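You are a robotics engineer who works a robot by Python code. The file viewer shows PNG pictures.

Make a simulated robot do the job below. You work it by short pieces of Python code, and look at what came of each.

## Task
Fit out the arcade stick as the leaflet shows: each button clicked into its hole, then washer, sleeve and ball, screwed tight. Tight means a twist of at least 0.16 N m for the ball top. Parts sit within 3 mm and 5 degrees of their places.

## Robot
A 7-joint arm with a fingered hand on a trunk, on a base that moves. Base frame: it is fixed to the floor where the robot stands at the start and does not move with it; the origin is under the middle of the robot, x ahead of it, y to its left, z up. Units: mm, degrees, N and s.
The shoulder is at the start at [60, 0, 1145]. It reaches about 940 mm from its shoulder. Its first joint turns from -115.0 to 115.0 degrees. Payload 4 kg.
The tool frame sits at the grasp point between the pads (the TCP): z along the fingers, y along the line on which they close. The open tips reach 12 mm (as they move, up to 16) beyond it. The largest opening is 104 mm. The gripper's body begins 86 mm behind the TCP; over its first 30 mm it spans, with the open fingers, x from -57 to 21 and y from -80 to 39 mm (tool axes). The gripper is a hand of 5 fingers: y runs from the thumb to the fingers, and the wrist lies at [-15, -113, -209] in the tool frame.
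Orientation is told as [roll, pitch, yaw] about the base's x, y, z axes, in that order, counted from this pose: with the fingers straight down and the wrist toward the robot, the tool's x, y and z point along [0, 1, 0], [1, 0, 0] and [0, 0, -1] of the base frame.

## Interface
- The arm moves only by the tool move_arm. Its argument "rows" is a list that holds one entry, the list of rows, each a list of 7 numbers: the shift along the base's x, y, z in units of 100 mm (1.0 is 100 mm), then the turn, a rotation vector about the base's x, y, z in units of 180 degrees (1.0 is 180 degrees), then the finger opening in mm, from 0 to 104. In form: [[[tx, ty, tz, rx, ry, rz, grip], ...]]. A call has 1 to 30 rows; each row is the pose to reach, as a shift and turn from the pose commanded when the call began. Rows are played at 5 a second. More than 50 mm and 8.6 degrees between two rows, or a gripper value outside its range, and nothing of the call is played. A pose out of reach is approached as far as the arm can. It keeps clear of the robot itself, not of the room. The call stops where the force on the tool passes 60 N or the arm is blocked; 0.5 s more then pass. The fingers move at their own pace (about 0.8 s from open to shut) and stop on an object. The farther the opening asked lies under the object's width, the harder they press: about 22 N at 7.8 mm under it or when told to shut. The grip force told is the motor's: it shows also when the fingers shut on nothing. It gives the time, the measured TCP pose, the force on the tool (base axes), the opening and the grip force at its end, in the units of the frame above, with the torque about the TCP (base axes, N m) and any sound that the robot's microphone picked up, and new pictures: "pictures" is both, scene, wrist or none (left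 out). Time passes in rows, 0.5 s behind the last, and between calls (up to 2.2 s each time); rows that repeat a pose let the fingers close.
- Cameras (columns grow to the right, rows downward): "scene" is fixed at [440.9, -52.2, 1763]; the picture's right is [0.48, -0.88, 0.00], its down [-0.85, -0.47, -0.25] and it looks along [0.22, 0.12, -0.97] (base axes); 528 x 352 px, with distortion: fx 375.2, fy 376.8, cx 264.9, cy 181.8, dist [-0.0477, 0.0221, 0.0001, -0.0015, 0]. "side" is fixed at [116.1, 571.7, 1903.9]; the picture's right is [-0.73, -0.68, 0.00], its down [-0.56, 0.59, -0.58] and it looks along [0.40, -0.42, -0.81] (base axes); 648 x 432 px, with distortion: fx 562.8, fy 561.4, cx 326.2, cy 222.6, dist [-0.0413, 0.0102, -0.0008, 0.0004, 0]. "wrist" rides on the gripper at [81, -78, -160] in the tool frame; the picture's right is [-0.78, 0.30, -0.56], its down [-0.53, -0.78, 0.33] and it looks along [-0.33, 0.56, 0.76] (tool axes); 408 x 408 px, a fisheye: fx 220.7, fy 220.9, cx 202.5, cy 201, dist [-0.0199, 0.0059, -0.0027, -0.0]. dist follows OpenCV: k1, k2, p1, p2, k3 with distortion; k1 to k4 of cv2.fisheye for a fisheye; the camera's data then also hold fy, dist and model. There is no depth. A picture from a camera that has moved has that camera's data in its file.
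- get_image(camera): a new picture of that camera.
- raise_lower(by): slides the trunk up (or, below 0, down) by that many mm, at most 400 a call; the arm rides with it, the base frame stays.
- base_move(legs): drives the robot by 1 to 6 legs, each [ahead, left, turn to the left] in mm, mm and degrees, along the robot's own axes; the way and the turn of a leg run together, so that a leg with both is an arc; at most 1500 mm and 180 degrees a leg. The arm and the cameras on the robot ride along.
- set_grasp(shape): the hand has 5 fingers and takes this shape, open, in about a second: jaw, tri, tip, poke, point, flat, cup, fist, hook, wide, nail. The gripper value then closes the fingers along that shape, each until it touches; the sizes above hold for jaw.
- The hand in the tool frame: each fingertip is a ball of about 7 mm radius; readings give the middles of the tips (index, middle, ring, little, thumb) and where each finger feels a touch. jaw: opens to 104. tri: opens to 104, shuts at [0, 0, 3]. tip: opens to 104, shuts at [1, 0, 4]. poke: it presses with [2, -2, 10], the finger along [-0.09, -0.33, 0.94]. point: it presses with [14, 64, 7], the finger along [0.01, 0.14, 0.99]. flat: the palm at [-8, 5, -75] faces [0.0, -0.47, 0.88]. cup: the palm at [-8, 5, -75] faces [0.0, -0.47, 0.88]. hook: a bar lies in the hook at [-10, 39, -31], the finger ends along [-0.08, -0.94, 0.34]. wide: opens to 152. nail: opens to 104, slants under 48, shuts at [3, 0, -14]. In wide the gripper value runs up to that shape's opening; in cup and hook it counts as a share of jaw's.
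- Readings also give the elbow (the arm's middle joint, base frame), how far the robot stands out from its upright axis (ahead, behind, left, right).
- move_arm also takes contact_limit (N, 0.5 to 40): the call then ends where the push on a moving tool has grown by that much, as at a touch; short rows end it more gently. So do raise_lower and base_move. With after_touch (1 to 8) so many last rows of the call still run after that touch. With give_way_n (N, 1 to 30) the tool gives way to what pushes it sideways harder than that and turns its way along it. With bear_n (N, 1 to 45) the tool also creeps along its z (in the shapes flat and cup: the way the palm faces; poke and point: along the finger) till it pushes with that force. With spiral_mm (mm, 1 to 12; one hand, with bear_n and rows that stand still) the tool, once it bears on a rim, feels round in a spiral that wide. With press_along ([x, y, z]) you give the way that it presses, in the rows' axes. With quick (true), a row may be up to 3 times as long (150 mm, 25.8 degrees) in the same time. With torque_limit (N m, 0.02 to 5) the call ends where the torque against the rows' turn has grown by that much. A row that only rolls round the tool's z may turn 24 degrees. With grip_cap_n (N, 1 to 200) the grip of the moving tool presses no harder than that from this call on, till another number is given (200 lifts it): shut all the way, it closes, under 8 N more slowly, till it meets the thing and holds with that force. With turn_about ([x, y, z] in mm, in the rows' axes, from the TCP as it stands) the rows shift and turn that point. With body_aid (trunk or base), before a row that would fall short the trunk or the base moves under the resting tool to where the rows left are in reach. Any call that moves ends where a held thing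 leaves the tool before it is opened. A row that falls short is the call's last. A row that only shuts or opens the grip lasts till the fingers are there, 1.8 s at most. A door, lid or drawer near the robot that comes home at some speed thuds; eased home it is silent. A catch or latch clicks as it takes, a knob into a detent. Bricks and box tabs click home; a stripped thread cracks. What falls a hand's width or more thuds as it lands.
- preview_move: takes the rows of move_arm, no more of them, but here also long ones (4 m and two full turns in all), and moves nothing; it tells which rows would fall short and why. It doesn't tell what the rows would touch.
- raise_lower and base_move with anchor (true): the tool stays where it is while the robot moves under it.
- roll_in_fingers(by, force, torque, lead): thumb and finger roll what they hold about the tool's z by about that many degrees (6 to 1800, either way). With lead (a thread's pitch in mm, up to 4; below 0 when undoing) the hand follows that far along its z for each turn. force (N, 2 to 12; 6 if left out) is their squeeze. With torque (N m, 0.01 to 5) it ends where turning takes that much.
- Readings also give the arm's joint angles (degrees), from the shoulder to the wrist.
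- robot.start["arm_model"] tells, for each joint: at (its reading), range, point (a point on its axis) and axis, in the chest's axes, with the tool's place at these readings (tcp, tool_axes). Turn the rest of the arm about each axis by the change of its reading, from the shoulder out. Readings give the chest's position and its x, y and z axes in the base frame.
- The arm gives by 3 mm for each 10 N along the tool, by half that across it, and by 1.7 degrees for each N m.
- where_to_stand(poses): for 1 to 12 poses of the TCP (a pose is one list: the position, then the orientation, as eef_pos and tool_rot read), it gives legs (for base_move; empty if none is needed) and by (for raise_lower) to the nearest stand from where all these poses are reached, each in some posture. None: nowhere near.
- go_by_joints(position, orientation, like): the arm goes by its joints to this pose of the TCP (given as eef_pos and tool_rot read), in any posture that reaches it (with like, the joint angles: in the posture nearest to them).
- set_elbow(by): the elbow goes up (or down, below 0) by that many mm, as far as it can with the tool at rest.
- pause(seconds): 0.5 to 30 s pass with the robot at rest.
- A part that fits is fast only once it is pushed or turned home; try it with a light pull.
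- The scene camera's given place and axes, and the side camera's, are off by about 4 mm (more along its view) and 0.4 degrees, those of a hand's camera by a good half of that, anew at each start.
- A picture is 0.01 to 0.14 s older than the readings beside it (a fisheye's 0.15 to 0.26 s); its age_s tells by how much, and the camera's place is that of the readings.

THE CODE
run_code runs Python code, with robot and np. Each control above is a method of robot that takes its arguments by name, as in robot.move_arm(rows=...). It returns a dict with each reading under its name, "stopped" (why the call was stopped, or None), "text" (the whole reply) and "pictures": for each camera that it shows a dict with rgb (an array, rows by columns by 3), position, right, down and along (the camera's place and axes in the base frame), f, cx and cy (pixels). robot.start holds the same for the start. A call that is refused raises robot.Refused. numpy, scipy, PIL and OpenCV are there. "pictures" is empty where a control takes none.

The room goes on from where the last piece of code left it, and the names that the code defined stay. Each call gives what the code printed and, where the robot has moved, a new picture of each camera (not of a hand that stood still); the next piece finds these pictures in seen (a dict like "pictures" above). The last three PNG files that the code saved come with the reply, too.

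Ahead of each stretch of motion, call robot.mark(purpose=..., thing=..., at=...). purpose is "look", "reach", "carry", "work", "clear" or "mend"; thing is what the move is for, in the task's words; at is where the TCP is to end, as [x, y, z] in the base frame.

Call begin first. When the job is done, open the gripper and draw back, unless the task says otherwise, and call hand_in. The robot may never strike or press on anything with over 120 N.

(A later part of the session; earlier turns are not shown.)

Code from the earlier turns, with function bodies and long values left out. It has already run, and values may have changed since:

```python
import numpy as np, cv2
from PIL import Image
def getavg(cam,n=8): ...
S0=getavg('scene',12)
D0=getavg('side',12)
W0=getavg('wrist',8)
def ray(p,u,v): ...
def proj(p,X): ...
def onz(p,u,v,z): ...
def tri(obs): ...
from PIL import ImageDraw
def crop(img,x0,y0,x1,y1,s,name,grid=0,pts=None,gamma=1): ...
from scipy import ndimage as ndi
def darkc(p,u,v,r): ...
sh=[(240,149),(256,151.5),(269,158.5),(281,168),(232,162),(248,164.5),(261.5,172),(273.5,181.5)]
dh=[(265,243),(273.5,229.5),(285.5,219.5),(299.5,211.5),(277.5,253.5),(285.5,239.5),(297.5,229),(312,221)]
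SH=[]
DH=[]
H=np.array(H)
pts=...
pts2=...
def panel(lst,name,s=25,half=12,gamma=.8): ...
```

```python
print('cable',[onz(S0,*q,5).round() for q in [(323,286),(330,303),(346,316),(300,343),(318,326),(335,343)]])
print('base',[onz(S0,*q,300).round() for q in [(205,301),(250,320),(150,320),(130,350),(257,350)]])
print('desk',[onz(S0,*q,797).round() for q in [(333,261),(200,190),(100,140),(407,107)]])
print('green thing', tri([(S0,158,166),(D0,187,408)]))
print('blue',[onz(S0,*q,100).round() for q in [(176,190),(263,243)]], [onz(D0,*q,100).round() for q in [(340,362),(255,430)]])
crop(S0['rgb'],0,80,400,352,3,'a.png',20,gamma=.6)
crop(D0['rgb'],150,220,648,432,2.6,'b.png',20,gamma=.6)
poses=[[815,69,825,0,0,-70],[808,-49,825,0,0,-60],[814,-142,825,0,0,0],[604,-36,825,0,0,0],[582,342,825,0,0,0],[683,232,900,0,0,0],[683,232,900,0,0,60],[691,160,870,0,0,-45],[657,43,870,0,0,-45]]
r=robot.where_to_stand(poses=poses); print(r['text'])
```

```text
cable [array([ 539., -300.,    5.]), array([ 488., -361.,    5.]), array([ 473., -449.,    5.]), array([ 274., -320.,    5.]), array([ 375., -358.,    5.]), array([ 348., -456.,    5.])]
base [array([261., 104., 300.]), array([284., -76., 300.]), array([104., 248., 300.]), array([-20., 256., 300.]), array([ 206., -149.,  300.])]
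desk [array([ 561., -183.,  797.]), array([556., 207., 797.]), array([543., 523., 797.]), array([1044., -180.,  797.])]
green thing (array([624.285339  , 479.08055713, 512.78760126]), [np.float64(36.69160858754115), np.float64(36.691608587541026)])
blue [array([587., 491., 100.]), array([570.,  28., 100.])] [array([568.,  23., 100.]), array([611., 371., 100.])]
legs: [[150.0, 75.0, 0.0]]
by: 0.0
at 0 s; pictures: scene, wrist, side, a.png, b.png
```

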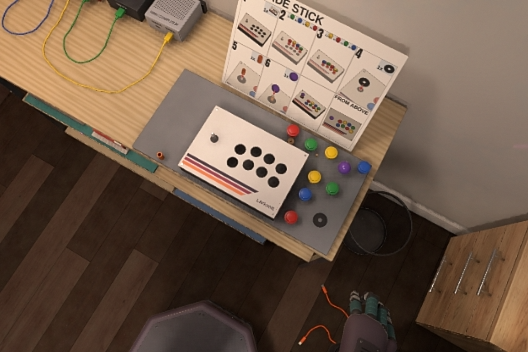

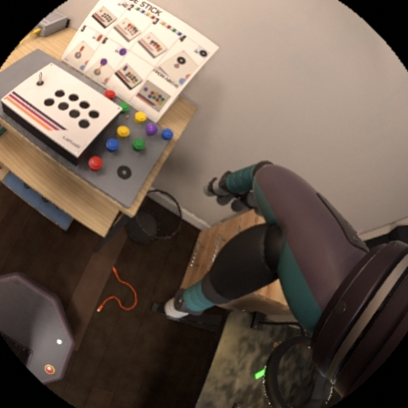

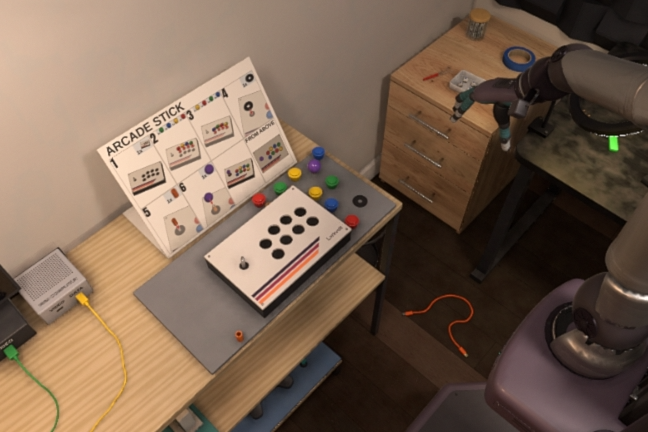

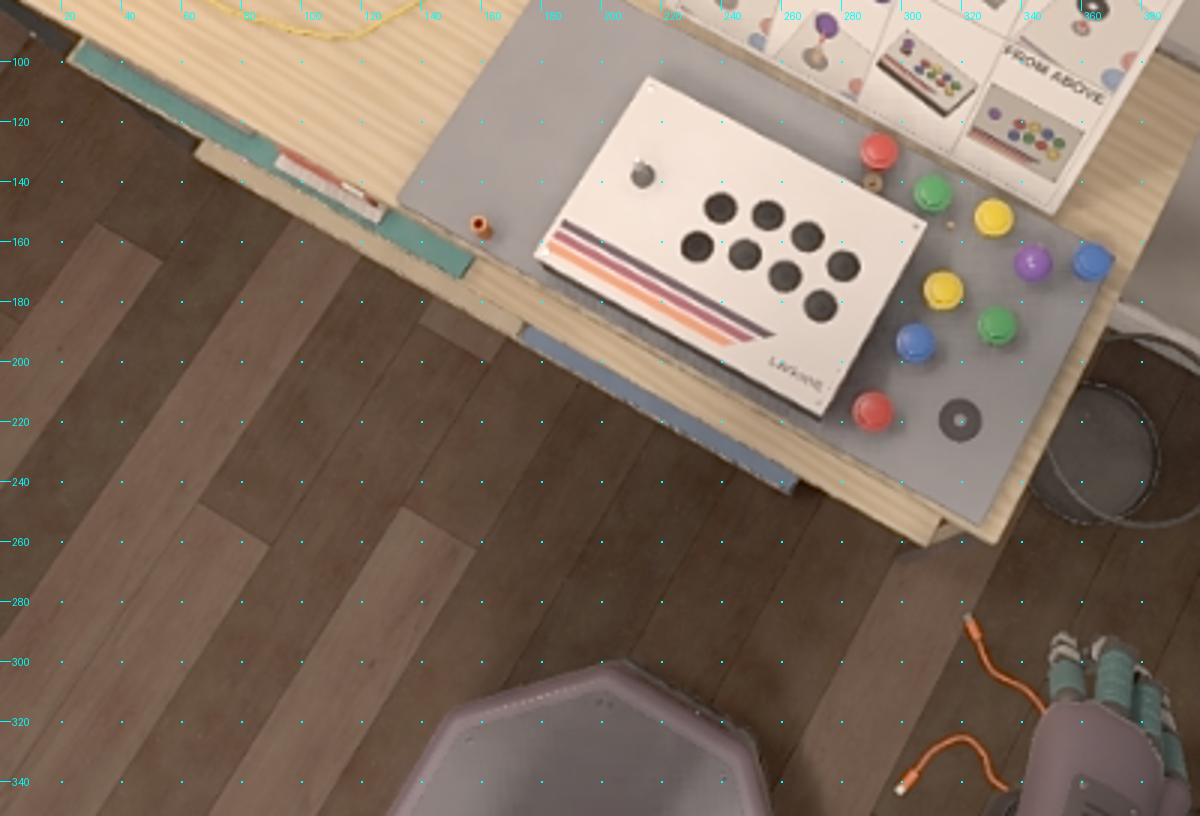

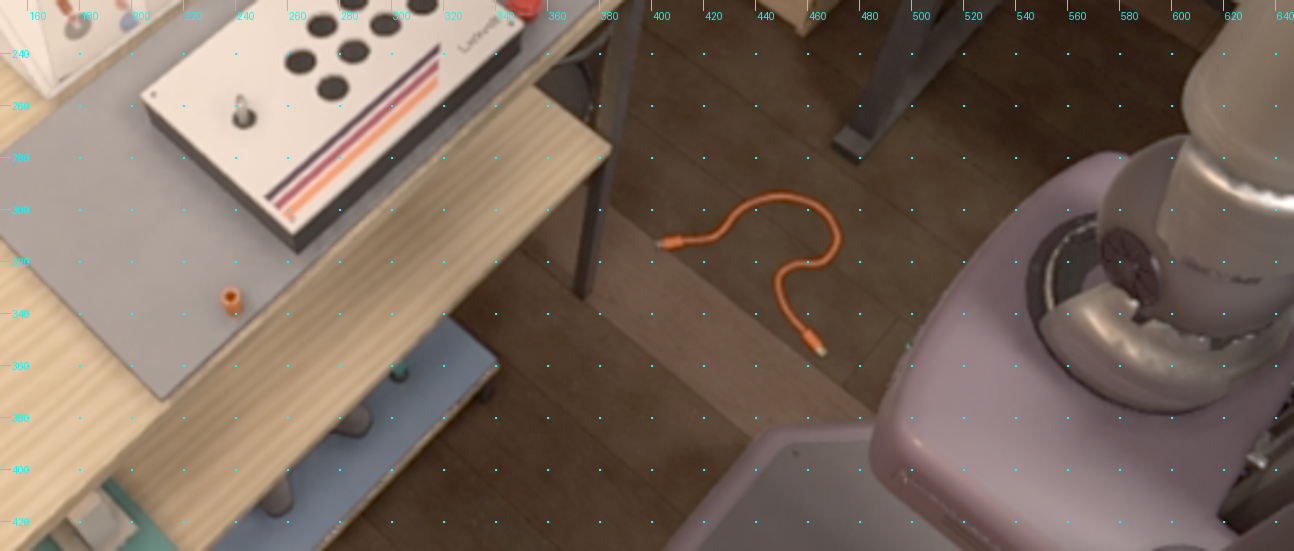

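```python
robot.mark(purpose='reach',thing='buttons',at=[601,-147,1112])
r=robot.base_move(legs=[[170,60,0]]); print(r['text'])
r=robot.set_grasp(shape='tip'); print(r['text'])
last=r
```

```text
clock: 1.9
eef_pos: [605.5, -144.7, 1112.2]
tool_rot: [0.1, 0.1, 0.4]
contact_force: [0.3, 0.3, -0.5]
moment: [0.0, 0.01, 0.0]
opening: 103.6
grip_force: 0.0
shape: jaw
fingertips: [[5.9, 57.7, 3.2], [-11.1, 59.0, 3.4], [-28.1, 59.4, -0.5], [-42.7, 56.6, -19.2], [-0.2, -58.8, 1.8]]
joint angles: [24.3, 6.2, -17.3, 113.3, 42.3, 39.0, -69.6]
elbow: [263.9, 44.6, 1495.5]
trunk travel left (down, up): [-725.0, 265.0]
robot x, y, heading: [170.6, 60.5, 0.3]
stands out: [510.0, 276.0, 276.0, 278.0]
chest position: [173.1, 60.1, 1144.4]
chest axes: [[1.0, 0.0056, -0.0009], [-0.0056, 1.0, -0.0002], [0.0009, 0.0002, 1.0]]
clock: 2.8
eef_pos: [605.3, -144.8, 1112.4]
tool_rot: [0.1, 0.1, 0.4]
contact_force: [0.2, -0.9, -0.3]
moment: [-0.01, -0.03, -0.01]
opening: 103.7
grip_force: 0.1
shape: tip
fingertips: [[-0.3, 57.6, 2.6], [-8.7, -3.5, -42.2], [-24.4, -7.1, -49.9], [-36.7, -9.4, -55.7], [-0.2, -58.8, 1.8]]
joint angles: [24.3, 6.1, -17.4, 113.4, 42.3, 39.0, -69.6]
elbow: [268.7, 46.7, 1490.2]
trunk travel left (down, up): [-725.0, 265.0]
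robot x, y, heading: [170.9, 60.6, 0.3]
stands out: [501.0, 276.0, 276.0, 278.0]
chest position: [173.1, 60.1, 1144.4]
chest axes: [[1.0, 0.0055, -0.0007], [-0.0055, 1.0, -0.0001], [0.0007, 0.0001, 1.0]]
at 3 s; pictures: scene, wrist, side
```

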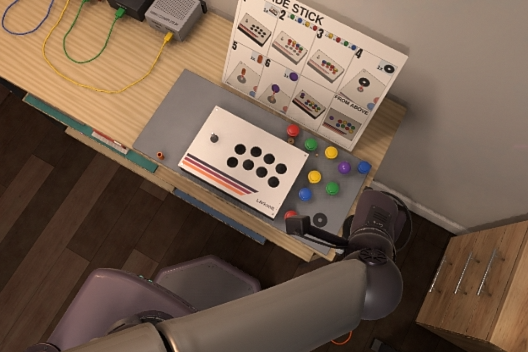

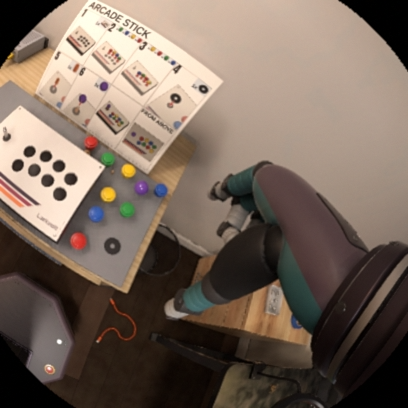

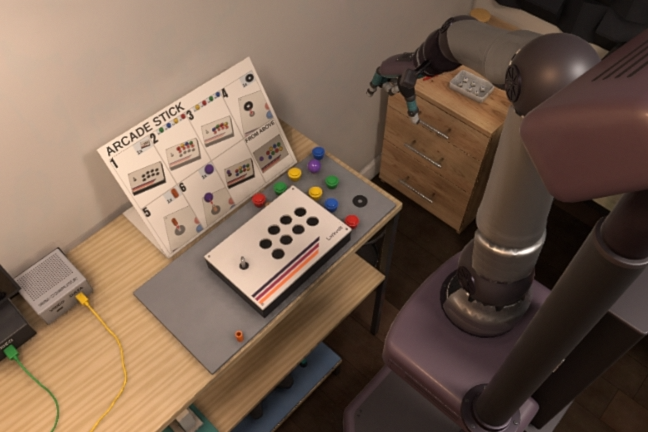

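```python
from scipy.spatial.transform import Rotation as Rot, Slerp
R0=np.array([[0,1,0],[1,0,0],[0,0,-1.]]).T
def Rof(rpy): return Rot.from_euler('xyz',rpy,degrees=True).as_matrix()@R0
def rpy_of(R): return Rot.from_matrix(R@R0.T).as_euler('xyz',degrees=True)
st={'p':np.array(last['eef_pos'],float),'R':Rof(last['tool_rot']),'g':104.}
def show(r):
    print('stop:',r.get('stopped'),'| pos',r['eef_pos'],'rot',r['tool_rot'],'F',r['contact_force'],'M',r['moment'],'open',r['opening'],'gf',r['grip_force'],'t',r['clock'])
    known=('clock','eef_pos','tool_rot','contact_force','moment','opening','grip_force','shape','fingertips','joint angles','elbow','trunk travel','robot x','stands out','chest')
    for l in r['text'].split('\n'):
        if not l.startswith(known): print('   >',l)
    print('   tips',r['fingertips'][0],r['fingertips'][4],'q',r['joint angles'])
def mkrows(wps,step=40,dang=7.5,ease=True,smooth=0,p0=None,Rs=None,g0=None,n=None):
    """wps: list of (pos, rpy or R or None, grip or None). Smooth path, eased at both ends."""
    p0=st['p'] if p0 is None else p0; Rs=st['R'] if Rs is None else Rs; g0=st['g'] if g0 is None else g0
    P=[np.array(p0,float)];RR=[Rs];G=[g0]
    for p,o,g in wps:
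        P.append(P[-1] if p is None else np.array(p,float))
        RR.append(RR[-1] if o is None else (np.array(o) if np.ndim(o)==2 else Rof(o))); G.append(G[-1] if g is None else g)
    P=np.array(P)
    c=[max(np.linalg.norm(P[i+1]-P[i])/step,np.degrees(Rot.from_matrix(RR[i+1]@RR[i].T).magnitude())/dang,1e-3) for i in range(len(P)-1)]
    s=np.r_[0,np.cumsum(c)]; T=s[-1]
    N=n or max(1,int(np.ceil(T+(1.0 if ease and T>1 else 0))))
    t=np.arange(1,N+1)/N
    if ease and N>2:
        a=min(.5,1.0/N); v=1/(1-a)
        t=np.where(t<a,v*t*t/(2*a),np.where(t>1-a,1-v*(1-t)**2/(2*a),v*(t-a/2)))
    ss=np.clip(t*T,0,T); sl=Slerp(s,Rot.from_matrix(np.array(RR)))
    def pos(x): return np.array([np.interp(x,s,P[:,k]) for k in range(3)])
    rows=[]
    for x in ss:
        w=min(smooth,x,T-x)
        p=np.mean([pos(y) for y in np.linspace(x-w,x+w,9)],0)
        R=sl([x]).as_matrix()[0]
        rv=Rot.from_matrix(R@Rs.T).as_rotvec()/np.pi
        rows.append([*((p-p0)/100),*rv,float(np.interp(x,s,G))])
    return [[float(v) for v in r] for r in rows],P[-1],RR[-1],G[-1]
def sync(r):
    st['p']=np.array(r['eef_pos'],float); st['R']=Rof(r['tool_rot'])
def go(wps,step=40,dang=7.5,ease=True,smooth=.7,hold=0,n=None,quiet=False,**kw):
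    global last
    rows,p,R,g=mkrows(wps,step,dang,ease,smooth,n=n)
    rows+= [rows[-1]]*hold
    r=robot.move_arm(rows=[rows],**kw); last=r
    st['g']=g
    if r.get('stopped') or 'bear_n' in kw or 'give_way_n' in kw: sync(r)
    else: st['p']=p; st['R']=R
    if not quiet: show(r); print('   cmd',st['p'].round(1),rpy_of(st['R']).round(1),'rows',len(rows))
    return r
def pv(wps):
    rows,_,_,_=mkrows(wps,step=200,dang=30,ease=False)
    r=robot.preview_move(rows=[rows]); print([ (np.round(w[0]).tolist(),w[1]) for w in wps][-1],'->',r['text'])
views=[]
def wview(name,n=6):
    p=getavg('wrist',n); p['name']=name; p['tcp']=np.array(last['eef_pos']); p['R']=Rof(last['tool_rot']); p['tips']=np.array(last['fingertips']); views.append(p); return p
W1=wview('w1')
for p in [[604,-36,825,0],[815,69,825,-60],[815,69,825,60],[802,9,825,45],[808,-49,825,-45],[814,-142,825,0],[582,342,825,0],[683,232,900,0],[651,160,860,-45],[637,-104,805,0]]:
    pv([([p[0],p[1],1000],[0,0,p[3]],None),(p[:3],[0,0,p[3]],None)])
crop(W1['rgb'],150,140,330,340,6,'a.png',10,gamma=.7,pts=proj(W1,W1['tcp']+W1['tips']@W1['R'].T))
crop(seen['side']['rgb'],350,40,470,140,10,'b.png',10,gamma=.7,pts=proj(D0,W1['tcp']+W1['tips']@W1['R'].T))
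```

```text
([604, -36, 825], [0, 0, 0]) -> every row is in reach
fingertips at the last pose, as now bent (base frame): [[662.0, -35.0, 822.0], [601.0, -44.0, 868.0], [596.0, -60.0, 875.0], [594.0, -72.0, 881.0], [545.0, -35.0, 823.0]]
([815, 69, 825], [0, 0, -60]) -> every row is in reach
fingertips at the last pose, as now bent (base frame): [[843.0, 19.0, 822.0], [805.0, 68.0, 868.0], [789.0, 63.0, 875.0], [778.0, 59.0, 881.0], [785.0, 121.0, 823.0]]
([815, 69, 825], [0, 0, 60]) -> every row is in reach
fingertips at the last pose, as now bent (base frame): [[844.0, 120.0, 822.0], [821.0, 63.0, 868.0], [833.0, 51.0, 875.0], [842.0, 43.0, 881.0], [785.0, 19.0, 823.0]]
([802, 9, 825], [0, 0, 45]) -> every row is in reach
fingertips at the last pose, as now bent (base frame): [[843.0, 51.0, 822.0], [806.0, 1.0, 868.0], [814.0, -13.0, 875.0], [821.0, -23.0, 881.0], [760.0, -32.0, 823.0]]
([808, -49, 825], [0, 0, -45]) -> every row is in reach
fingertips at the last pose, as now bent (base frame): [[849.0, -89.0, 822.0], [799.0, -53.0, 868.0], [785.0, -61.0, 875.0], [775.0, -68.0, 881.0], [766.0, -7.0, 823.0]]
([814, -142, 825], [0, 0, 0]) -> every row is in reach
fingertips at the last pose, as now bent (base frame): [[872.0, -141.0, 822.0], [811.0, -150.0, 868.0], [806.0, -166.0, 875.0], [804.0, -178.0, 881.0], [755.0, -141.0, 823.0]]
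([582, 342, 825], [0, 0, 0]) -> every row is in reach
fingertips at the last pose, as now bent (base frame): [[640.0, 343.0, 822.0], [579.0, 334.0, 868.0], [574.0, 318.0, 875.0], [572.0, 306.0, 881.0], [523.0, 343.0, 823.0]]
([683, 232, 900], [0, 0, 0]) -> every row is in reach
fingertips at the last pose, as now bent (base frame): [[741.0, 233.0, 897.0], [680.0, 224.0, 943.0], [675.0, 208.0, 950.0], [673.0, 196.0, 956.0], [624.0, 233.0, 898.0]]
([651, 160, 860], [0, 0, -45]) -> every row is in reach
fingertips at the last pose, as now bent (base frame): [[692.0, 120.0, 857.0], [642.0, 156.0, 903.0], [628.0, 148.0, 910.0], [618.0, 141.0, 916.0], [609.0, 202.0, 858.0]]
([637, -104, 805], [0, 0, 0]) -> every row is in reach
fingertips at the last pose, as now bent (base frame): [[695.0, -103.0, 802.0], [634.0, -112.0, 848.0], [629.0, -128.0, 855.0], [627.0, -140.0, 861.0], [578.0, -103.0, 803.0]]
at 3 s; pictures: scene, wrist, side, a.png, b.png
```

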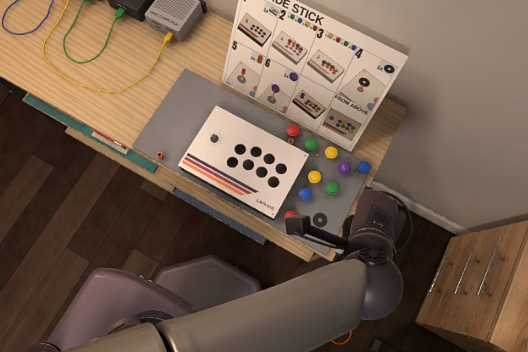

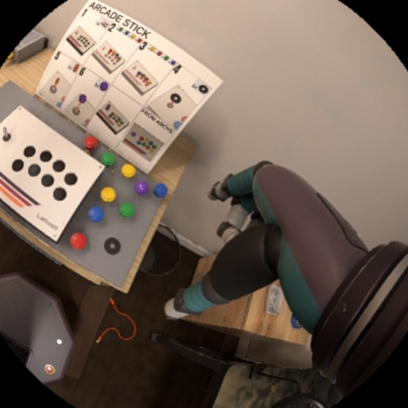

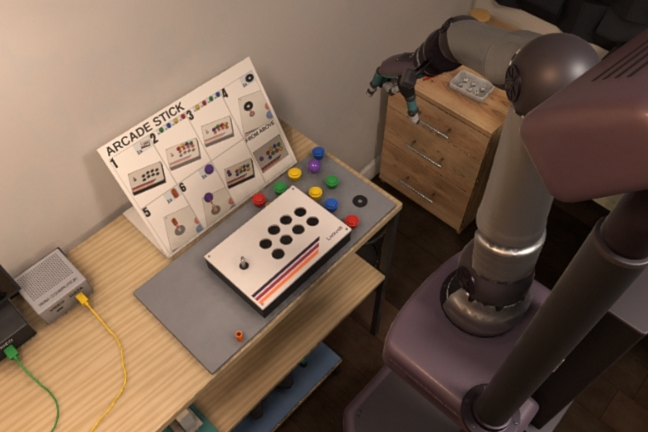

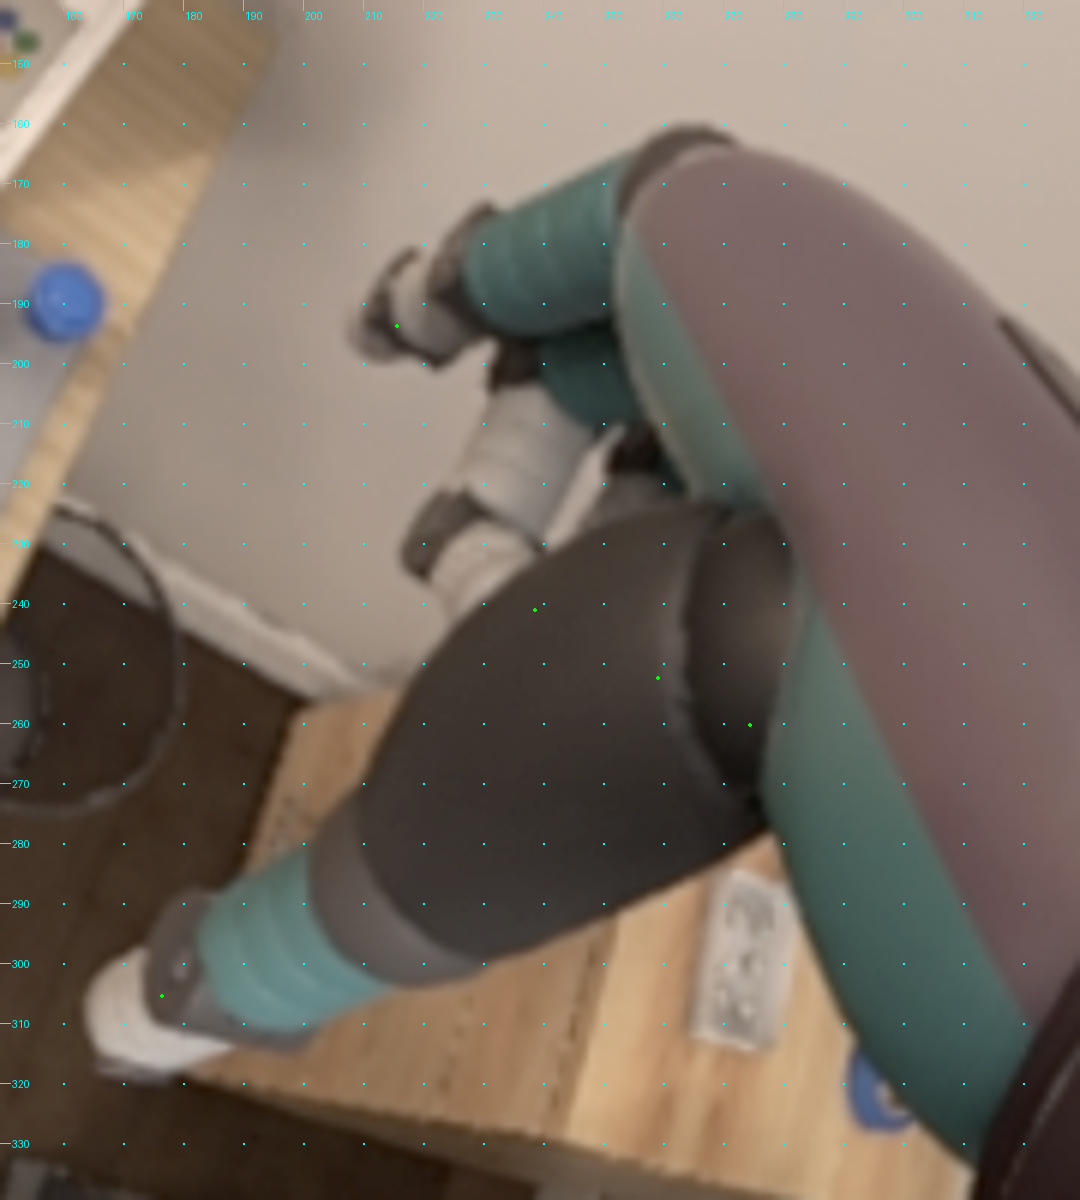

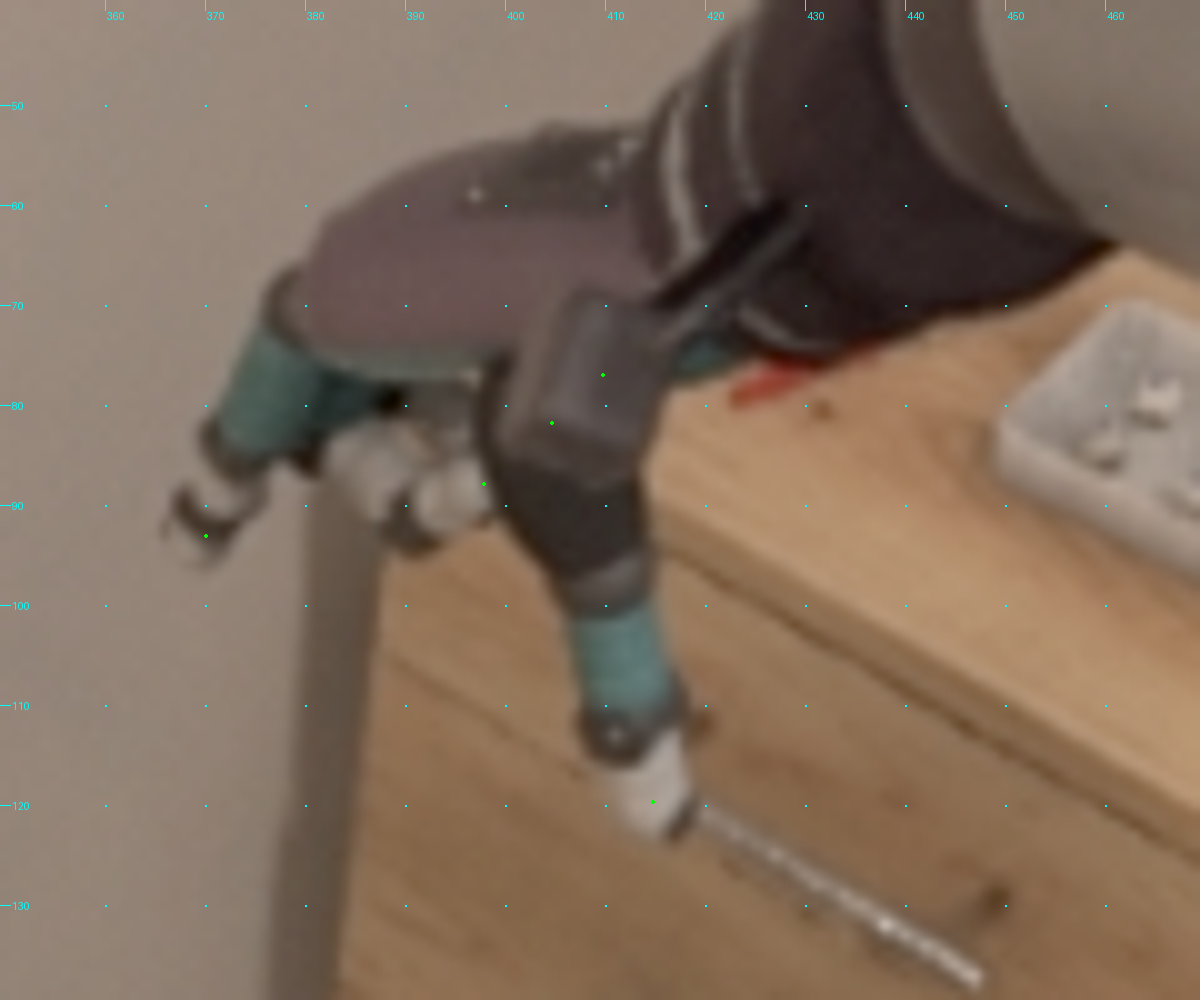

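```python
robot.mark(purpose='reach',thing='red button',at=[604,-36,822])
r=go([([604,-60,960],[0,0,0],50)])
W2=wview('w2')
crop(W2['rgb'],0,40,300,330,4,'a.png',10,gamma=.9,pts=proj(W2,np.vstack([H,W2['tcp']+W2['tips']@W2['R'].T])))
```

```text
stop: None | pos [604.6, -58.2, 959.7] rot [0.0, 0.2, -0.1] F [-0.2, 0.2, 0.4] M [0.0, -0.03, -0.01] open 49.1 gf 0.1 t 5.0
   > joints allow a turn about the tool's z of: [10.0, -210.0]
   tips [0.0, 32.4, 4.5] [0.2, -32.3, 2.9] q [26.2, 20.0, -1.8, 130.4, 103.4, 17.1, -126.2]
   cmd [604. -60. 960.] [0. 0. 0.] rows 6
at 5 s; pictures: scene, wrist, side, a.png
```

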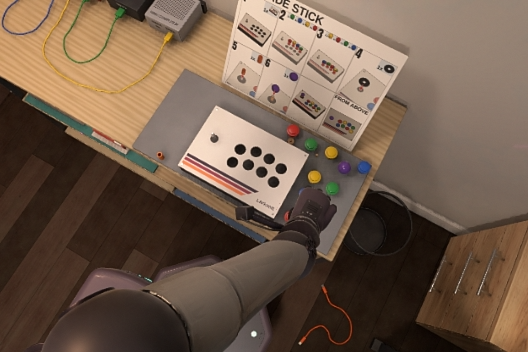

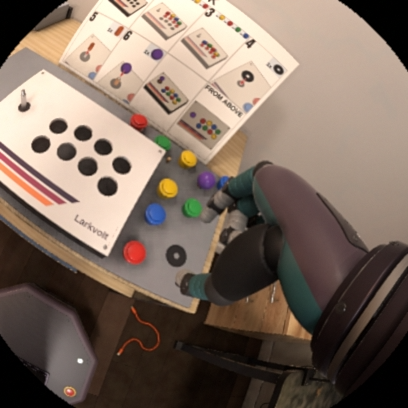

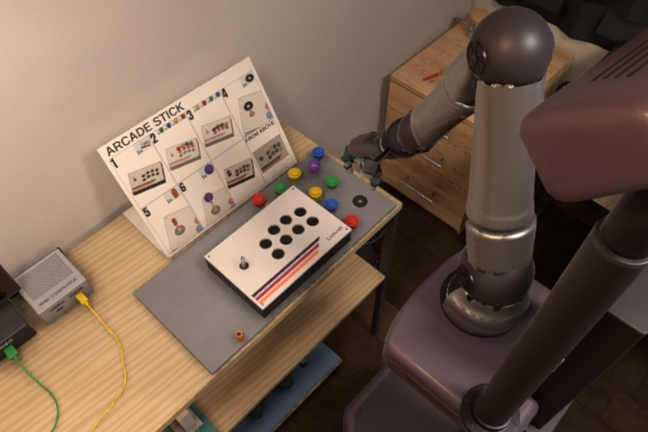

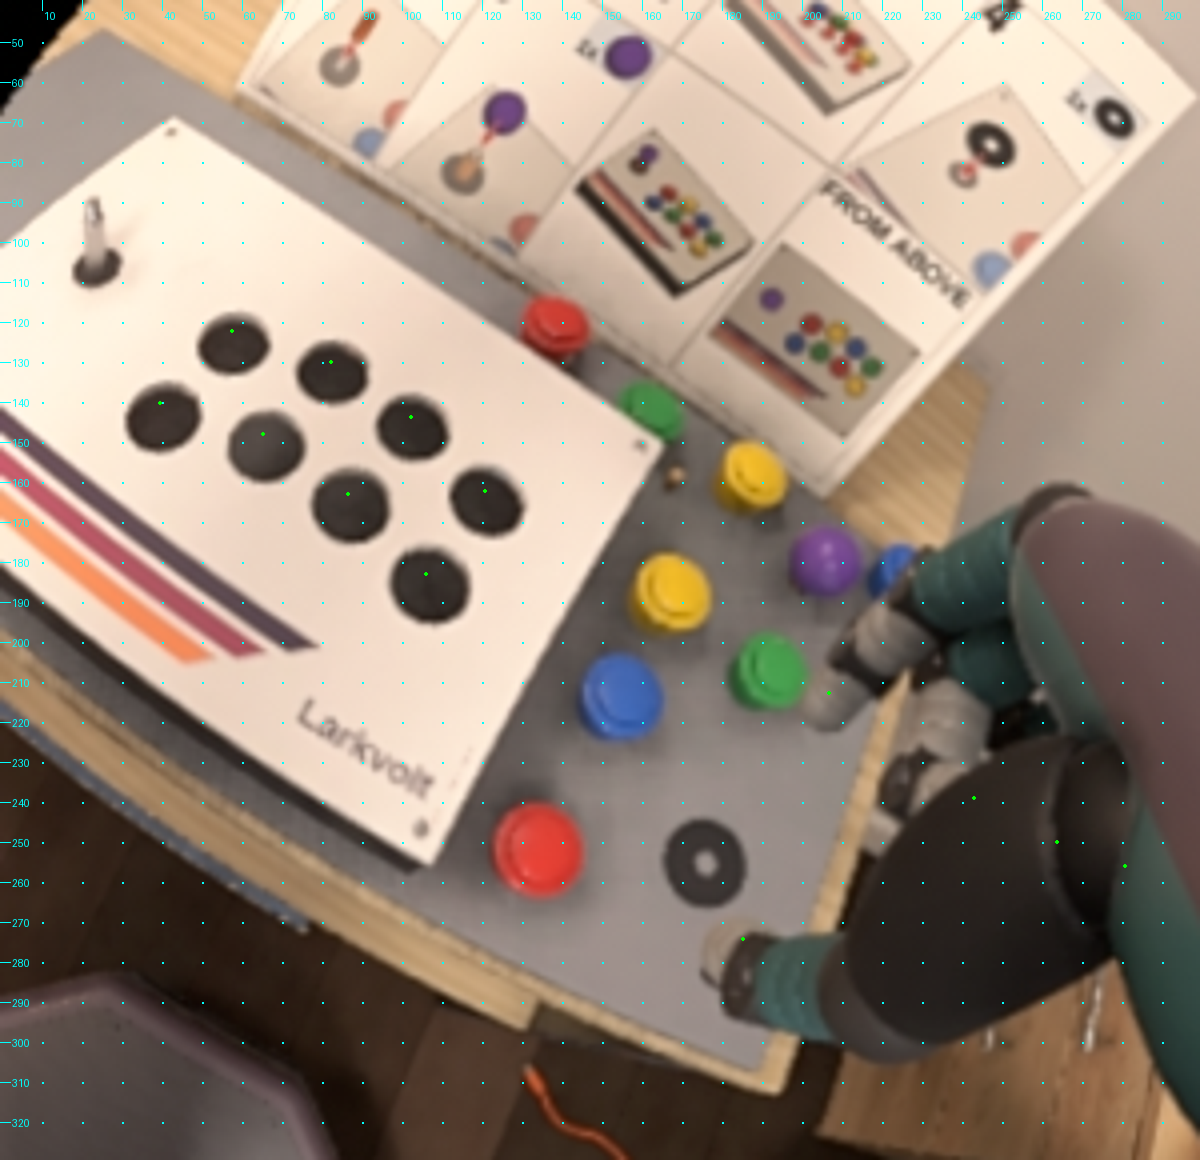

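```python
from scipy.optimize import least_squares
def wview(name,n=6):
    ims=[]
    for i in range(n):
        r=robot.get_image(camera='wrist'); p=r['pictures']['wrist']; ims.append(p['rgb'].astype(float))
    p=dict(p); p['rgbf']=np.mean(ims,0); p['rgb']=np.clip(p['rgbf']+.5,0,255).astype(np.uint8)
    rr=r if 'eef_pos' in r else last
    p['name']=name; p['tcp']=np.array(rr['eef_pos']); p['R']=Rof(rr['tool_rot']); p['tips']=np.array(rr['fingertips']); p['rpy']=rr['tool_rot']; views.append(p); return p
r=robot.get_image(camera='wrist'); print(r.keys(), r['text'])
for p in (W1,W2):
    print(p['R'].T@(p['position']-p['tcp']), p['R'].T@p['right'],p['R'].T@p['along'])
def rays(p,uv):
    K=np.array([[p['f'],0,p['cx']],[0,p.get('fy',p['f']),p['cy']],[0,0,1.]])
    pt=np.array(uv,float).reshape(-1,1,2)
    if p.get('model')=='fisheye': xy=cv2.fisheye.undistortPoints(pt,K,np.array(p['dist'],float))[:,0]
    else: xy=cv2.undistortPoints(pt,K,np.array(p['dist'],float))[:,0]
    d=xy[:,:1]*p['right']+xy[:,1:]*p['down']+p['along']; return d/np.linalg.norm(d,axis=1)[:,None]
def onzs(p,uv,z):
    d=rays(p,uv); return p['position']+d*((z-p['position'][2])/d[:,2])[:,None]
def samp(g,uv): return ndi.map_coordinates(g,[uv[:,1],uv[:,0]],order=3,mode='nearest',prefilter=False)
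def lin(p): return (p['rgbf']/255.)**1.0
def circ_edges(p,C,rad,g=None,n=48,win=3.0,sign=1,minc=0.15):
    """edge points (px) of a horizontal circle near C; sign=1: dark inside"""
    if g is None: g=lin(p).mean(2)
    g=ndi.spline_filter(g,3)
    a=np.arange(n)*2*np.pi/n; e=np.stack([np.cos(a),np.sin(a),0*a],1)
    u0=proj(p,C+rad*e); u1=proj(p,C+(rad+1)*e); t=proj(p,C+rad*np.stack([np.cos(a+.01),np.sin(a+.01),0*a],1))-u0
    nn=np.stack([t[:,1],-t[:,0]],1); nn/=np.linalg.norm(nn,axis=1)[:,None]; nn*=np.sign(((u1-u0)*nn).sum(1))[:,None]
    ts=np.arange(-win,win+.01,.1); out=[];aa=[]
    for i in range(n):
        v=samp(g,u0[i]+ts[:,None]*nn[i])*sign
        dv=ndi.gaussian_filter1d(np.gradient(v),3); k=np.argmax(dv)
        if k<3 or k>len(ts)-4: continue
        if v[min(k+15,len(v)-1)]-v[max(k-15,0)]<minc: continue
        off=.5*(dv[k-1]-dv[k+1])/(dv[k-1]-2*dv[k]+dv[k+1]+1e-12)
        out.append(u0[i]+(ts[k]+.1*off)*nn[i]); aa.append(a[i])
    return np.array(out),np.array(aa)
def fitcirc(xy,r=None,c0=None):
    c0=xy.mean(0) if c0 is None else np.array(c0[:2],float)
    if r is None:
        f=least_squares(lambda q:np.hypot(*(xy-q[:2]).T)-q[2],[*c0,np.hypot(*(xy-c0).T).mean()],loss='soft_l1',f_scale=.3); return f.x[:2],f.x[2],np.median(abs(f.fun))
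    f=least_squares(lambda q:np.hypot(*(xy-q[:2]).T)-r,c0,loss='soft_l1',f_scale=.3); return f.x[:2],r,np.median(abs(f.fun))
def holefit(p,C,rad=15,it=3,win=3.,**kw):
    C=np.array(C,float)
    for i in range(it):
        uv,a=circ_edges(p,C,rad,win=win if i==0 else 2.,**kw)
        if len(uv)<10: return None
        c,r_,e=fitcirc(onzs(p,uv,C[2])[:,:2],c0=C); C[:2]=c
    return C,r_,e,len(uv),proj(p,C)
obs=[]
for p,nm in ((S0,'S'),(D0,'D'),(W1,'W1'),(W2,'W2')):
    for i in range(8):
        C=H[i].copy()
        if nm[0]=='W': 
            u,v=proj(p,C); u,v,_=darkc(p,u,v+2,10 if nm=='W2' else 7); C=onz(p,u,v,849.5)
        f=holefit(p,C)
        print(nm,i,f[0].round(1),round(f[1],2),round(f[2],2),f[3]); obs.append((p,i,f[4]))
```

```text
dict_keys(['stopped', 'text', 'taken', 'pictures']) taken
[  81.61814642  -77.411934   -159.02292492] [-0.77611784  0.29551288 -0.55697204] [-0.33420986  0.55611956  0.7609484 ]
[  80.46426523  -78.39683979 -159.22731403] [-0.77577941  0.29701287 -0.55674016] [-0.33393607  0.55524576  0.76166647]
S 0 [692.  159.9 849.4] 14.43 0.19 48
S 1 [705.8 120.9 849.3] 14.24 0.26 48
S 2 [705.4  82.4 849.3] 14.15 0.17 48
S 3 [697.3  43.3 849.3] 14.27 0.14 48
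S 4 [652.2 159.9 850.2] 14.2 0.12 48
S 5 [665.9 121.1 849.4] 14.23 0.18 48
S 6 [665.4  82.2 849.8] 14.42 0.15 48
S 7 [657.2  43.5 850. ] 14.3 0.12 48
D 0 [690.3 159.2 849.4] 13.61 0.25 48
D 1 [704.1 120.3 849.3] 13.45 0.26 48
D 2 [704.3  82.1 849.3] 13.37 0.4 48
D 3 [696.4  42.8 849.3] 13.51 0.24 48
D 4 [650.2 159.1 850.2] 13.72 0.2 48
D 5 [664.4 120.6 849.4] 13.4 0.32 48
D 6 [664.4  81.9 849.8] 13.44 0.34 48
D 7 [656.4  42.9 850. ] 13.64 0.27 48
W1 0 [688.6 154.5 849.5] 13.76 0.14 48
W1 1 [702.7 116.1 849.5] 13.6 0.25 48
W1 2 [702.7  77.8 849.5] 13.77 0.12 48
W1 3 [695.   39.1 849.5] 13.76 0.27 48
W1 4 [649.3 154.3 849.5] 13.88 0.13 48
W1 5 [663.3 116.1 849.5] 14.08 0.19 48
W1 6 [663.1  77.6 849.5] 13.78 0.19 48
W1 7 [655.5  39.  849.5] 13.94 0.13 48
W2 0 [687.6 155.  849.5] 14.15 0.12 44
W2 1 [701.6 116.8 849.5] 14.03 0.15 48
W2 2 [701.6  78.6 849.5] 13.94 0.22 45
W2 3 [693.6  40.2 849.5] 13.85 0.24 42
W2 4 [648.3 154.8 849.5] 14.16 0.12 46
W2 5 [662.1 116.6 849.5] 14.14 0.14 48
W2 6 [662.4  78.5 849.5] 14.12 0.12 48
W2 7 [654.3  39.8 849.5] 13.82 0.21 47
at 5 s; pictures: none, as the robot has not moved
```

```python
s=robot.start; Rs=Rof(s['tool_rot']); w=s['pictures']['wrist']
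print(Rs.T@(w['position']-np.array(s['eef_pos'])), Rs.T@w['right'],Rs.T@w['down'],Rs.T@w['along'])
sync(last)
r=go([([602,-40,868],[0,0,0],50)],pictures='wrist')
w=r['pictures']['wrist'];Rs=Rof(r['tool_rot']);print(Rs.T@(w['position']-np.array(r['eef_pos'])), Rs.T@w['right'],Rs.T@w['down'],Rs.T@w['along'],w['position'])
W3=wview('w3'); print(W3['position'])
crop(W3['rgb'],0,40,300,330,4,'a.png',10,gamma=.9,pts=proj(W3,np.vstack([H+[-3,-4,0],W3['tcp']+W3['tips']@W3['R'].T])))
```

```text
[  81.97808091  -75.9        -159.25716389] [-0.77582894  0.2962     -0.55705492] [-0.53427741 -0.778       0.33036801] [-0.3355303   0.5541      0.76191555]
stop: None | pos [600.2, -40.1, 867.9] rot [0.0, -0.4, -0.1] F [0.1, 0.2, 0.2] M [0.03, 0.0, 0.0] open 49.6 gf 0.0 t 6.4
   > joints allow a turn about the tool's z of: [360.0, -220.0]
   tips [0.0, 32.4, 4.5] [0.2, -32.3, 2.9] q [9.0, 39.5, -17.2, 131.6, 138.7, 34.4, -155.0]
   cmd [602. -40. 868.] [0. 0. 0.] rows 4
[  80.4619963   -78.03698167 -158.34865533] [-0.77608883  0.29744476 -0.55613701] [-0.53585112 -0.77600675  0.3325906 ] [-0.33262071  0.55607731  0.76170068] [ 521.2   40.5 1025.7]
[ 521.2   40.5 1025.7]
at 6 s; pictures: scene, wrist, side, a.png
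```

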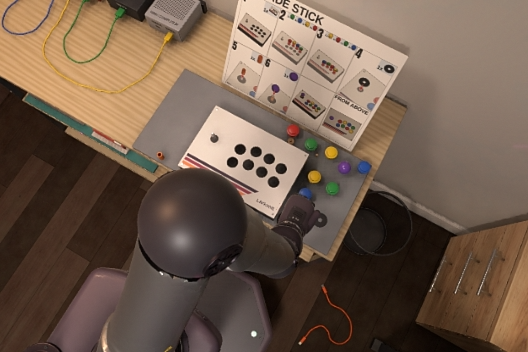

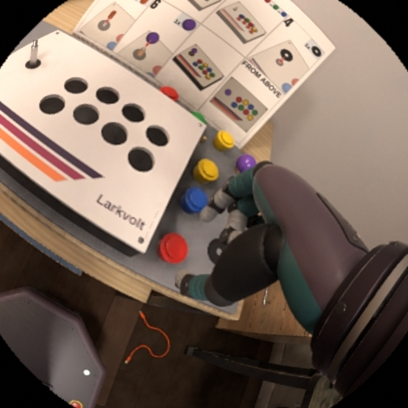

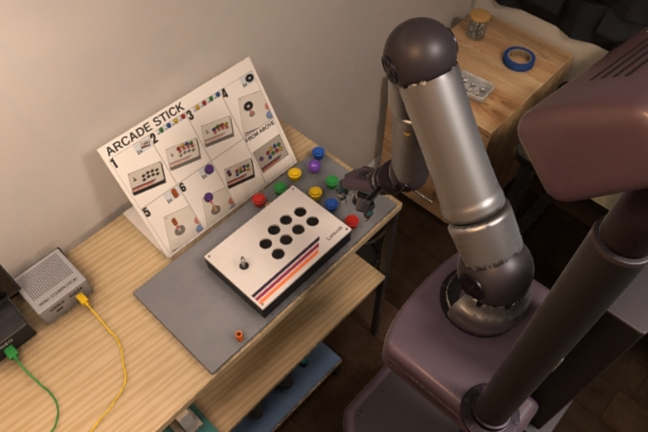

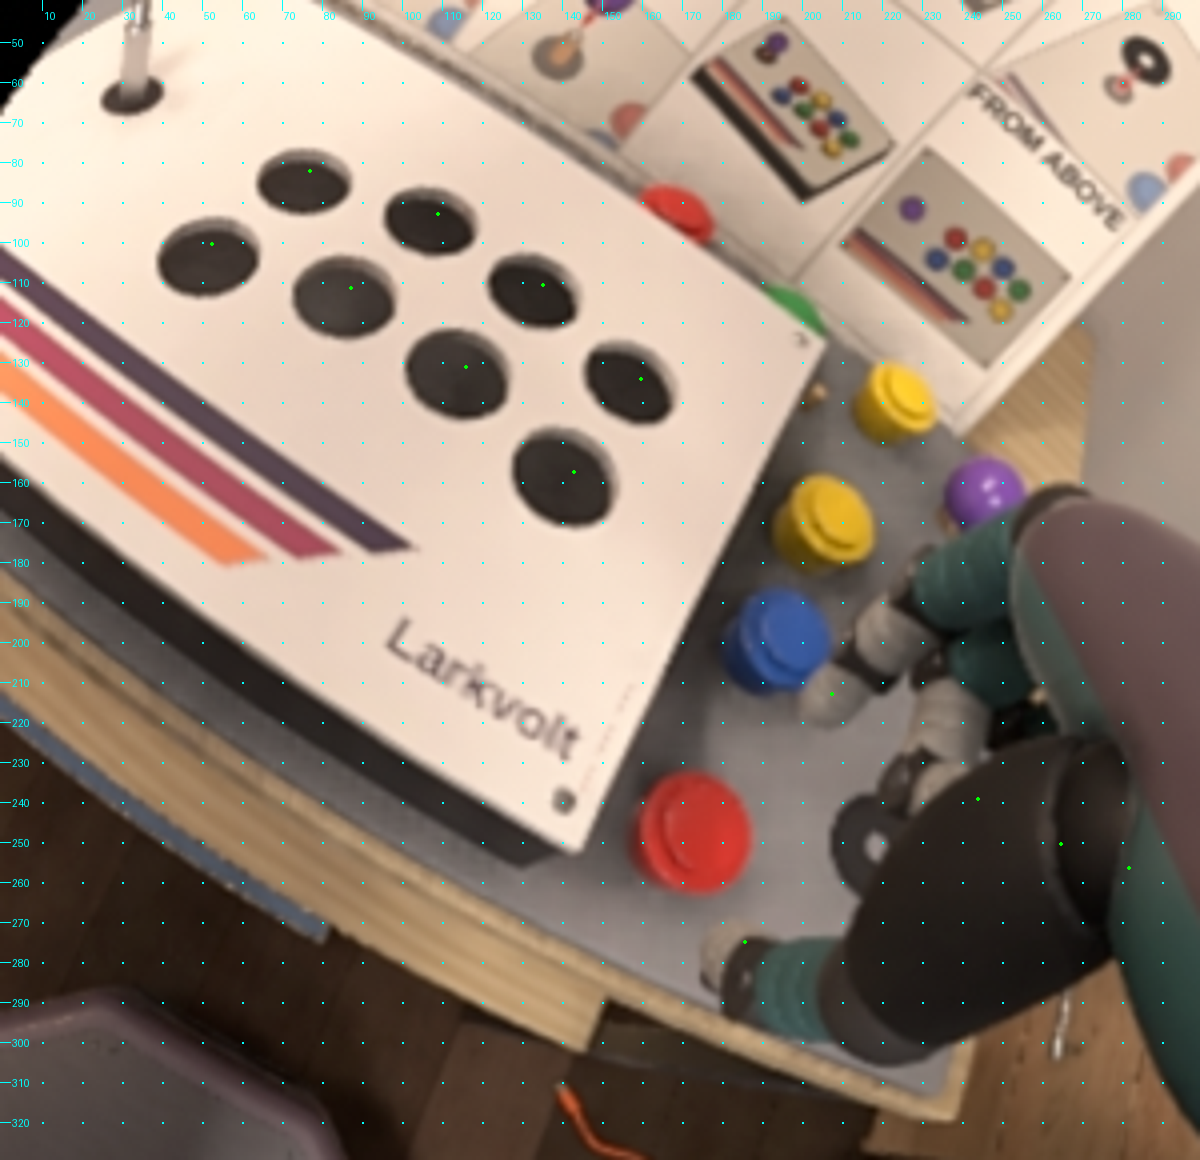

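```python
def guess(p,C,rpx):
    u,v=proj(p,C); u,v,_=darkc(p,u,v,rpx); return onz(p,u,v,C[2])
obs=[o for o in obs if o[0] is not W3]
for i in range(8):
    f=holefit(W3,guess(W3,H[i]+[-6,-3,0],15)); print(i,f[0].round(1),round(f[1],2),round(f[2],2),f[3]); obs.append((W3,i,f[4]))
def corr(p,d):
    """apply mount correction d (3 mm, 3 deg in camera axes)"""
    A=np.stack([p['right'],p['down'],p['along']],1)
    U,_,Vt=np.linalg.svd(A); A=U@Vt
    q=dict(p); q['position']=p['position']+A@d[:3]; B=A@Rot.from_rotvec(np.radians(d[3:])).as_matrix()
    q['right'],q['down'],q['along']=B.T; return q
print(W2['position'],W3['position'],W1['position'])
for p in (W1,W2,W3):
    print(p['right'],p['down'],p['along'])
def bundle(obs,H0,sig=0.0):
    ws=[];
    for o in obs:
        if o[0].get('model')=='fisheye' and not any(o[0] is w for w in ws): ws.append(o[0])
    def unpack(x): return np.c_[x[:16].reshape(8,2),np.full(8,x[16])],x[17:23],x[23:29],x[29:35],x[35:].reshape(-1,6)
    def res(x):
        Hh,dw,ds,dd,dv=unpack(x); cams={id(S0):corr(S0,ds),id(D0):corr(D0,dd)}
        for k,w in enumerate(ws): cams[id(w)]=corr(w,dw+dv[k])
        out=[(proj(cams[id(p)],Hh[i])-uv)/.2 for p,i,uv in obs]
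        return np.concatenate(out+[dw/[2,2,2,.25,.25,.25],ds/[3,3,5,.4,.4,.4],dd/[3,3,5,.4,.4,.4],(dv/(np.array([1,1,1,.2,.2,.2])*max(sig,1e-3))).ravel()])
    x0=np.r_[H0[:,:2].ravel(),849,np.zeros(18+6*len(ws))]
    f=least_squares(res,x0); sd=np.sqrt(np.diag(np.linalg.inv(f.jac.T@f.jac)))
    return unpack(f.x),f,sd
for sig in (0,.5):
    (Hh,dw,ds,dd,dv),f,sd=bundle(obs,H,sig)
    print(Hh.round(1),dw.round(2),ds.round(2),dd.round(2),dv.round(2),'cost',f.cost,sd[[0,1,16]].round(1))
    print((f.fun[:2*len(obs)]*.2).reshape(-1,16).std(1).round(2))
```

```text
0 [684.2 153.8 849.4] 14.14 0.1 48
1 [698.2 116.2 849.3] 14.12 0.09 45
2 [698.4  78.4 849.3] 14.11 0.15 42
3 [691.   40.6 849.3] 14.09 0.11 45
4 [644.8 153.  850.2] 14.11 0.09 48
5 [659.1 116.  849.4] 14.17 0.07 45
6 [659.   78.1 849.8] 14.09 0.07 44
7 [651.5  40.3 850. ] 14.13 0.13 46
[ 526.9   22.4 1119.2] [ 521.2   40.5 1025.7] [ 527.6  -64.  1271.7]
[ 0.3019 -0.775   0.5551] [-0.7736 -0.5394 -0.3325] [ 0.5571 -0.329  -0.7625]
[ 0.2976 -0.7763  0.5557] [-0.7789 -0.534  -0.3289] [ 0.552  -0.3349 -0.7636]
[ 0.2922 -0.7766  0.5582] [-0.7746 -0.5345 -0.338 ] [ 0.5608 -0.3336 -0.7578]
[[692.8 156.8 839.3]
 [706.8 117.5 839.3]
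 [706.7  78.2 839.3]
 [698.5  38.8 839.3]
 [652.5 157.  839.3]
 [666.5 117.7 839.3]
 [666.3  78.4 839.3]
 [658.2  38.8 839.3]] [-0.25 -0.18  2.06 -0.44  0.04  0.22] [ 0.76  0.72 -2.84 -0.2   0.2  -0.18] [-0.11  0.9  -5.68 -0.09  0.08  0.19] [[ 0. -0.  0.  0.  0.  0.]
 [-0.  0. -0. -0. -0. -0.]
 [ 0. -0.  0.  0.  0.  0.]] cost 15.600176774353633 [2.  1.9 2. ]
[0.05 0.08 0.11 0.15 0.12]
[[689.9 157.6 843.9]
 [704.  118.6 843.9]
 [704.   79.8 843.9]
 [696.   40.7 843.9]
 [650.  157.5 843.9]
 [664.  118.7 843.9]
 [664.   79.7 843.9]
 [656.1  40.6 843.9]] [ 0.05 -0.45  0.25 -0.16 -0.13  0.06] [ 0.32  0.62  0.17 -0.21  0.09 -0.35] [ 0.3   0.5  -1.52 -0.07  0.08  0.02] [[ 0.02  0.1  -0.02 -0.02 -0.   -0.03]
 [-0.14  0.15  0.07 -0.03 -0.01 -0.05]
 [ 0.13 -0.28 -0.03  0.02 -0.01  0.09]] cost 4.5284992214711135 [2.2 2.1 2.4]
[0.04 0.05 0.04 0.05 0.05]
at 6 s; pictures: none, as the robot has not moved
```

```python
Sc=corr(S0,ds);Dc=corr(D0,dd); DW=dw.copy(); H=Hh.copy()
W1c,W2c,W3c=[corr(w,dw+dv[k]) for k,w in enumerate((W1,W2,W3))]
B={}
for k,(a,b) in pts.items():
    X,e=tri([(Sc,*a),(Dc,*b)]); B[k]=X; print(k,X.round(1),np.round(e,1))
for k,v in pts2.items():
    if v is None: continue
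    X,e=tri([(Sc,*v[0]),(Dc,*v[1])]); print(k,X.round(1),np.round(e,1))
panel([(W3,*proj(W3c,B[k]-[0,0,5])) for k in ('red2','blue2','yel2','yel1')],'a.png',10,20,gamma=.9)
panel([(W2,*proj(W2c,B[k]-[0,0,5])) for k in ('red2','blue2','yel2','yel1')],'b.png',10,20,gamma=.9)
panel([(W3,*proj(W3c,B['ball']-[0,0,5])),(W2,*proj(W2c,B['ball']-[0,0,5])),(W3,204,138),(W3,33,52)],'c.png',10,20,gamma=.9)
```

```text
red1 [814.3  67.1 816.5] [0.1 0.1]
green1 [801.9   6.4 818.4] [0. 0.]
yel1 [808.3 -51.3 817.9] [0.4 0.4]
ball [ 787.1 -100.4  818.6] [0. 0.]
blue1 [ 814.1 -144.9  818.2] [0.4 0.4]
yel2 [727.1 -42.8 817.3] [0.2 0.2]
green2 [722.9 -98.  814.8] [0.3 0.3]
blue2 [673.9 -43.2 817.5] [0.1 0.1]
red2 [604.  -39.4 816.8] [0.2 0.2]
washer [ 637.3 -108.4  796.7] [0.4 0.4]
sleeve [580.2 340.6 819.7] [0.7 0.7]
tan [790.   59.8 806. ] [2.5 2.5]
bFL [765.3 275.7 845.5] [0.2 0.2]
bFR [765.1  -4.  846.3] [0.7 0.7]
bNL [574.9 276.1 843.2] [0.7 0.7]
bNR [574.9  -6.2 842.8] [0.1 0.1]
leafBR [847.5 -98.3 789.2] [0.6 0.6]
leafTR [ 998.7 -102.5 1046.2] [0.1 0.1]
leafBL [855.9 318.1 788. ] [0.7 0.7]
shafttop [681.8 231.3 881.8] [0.9 0.9]
shafthole [681.6 230.7 847.3] [0. 0.]
at 6 s; pictures: a.png, b.png, c.png
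```

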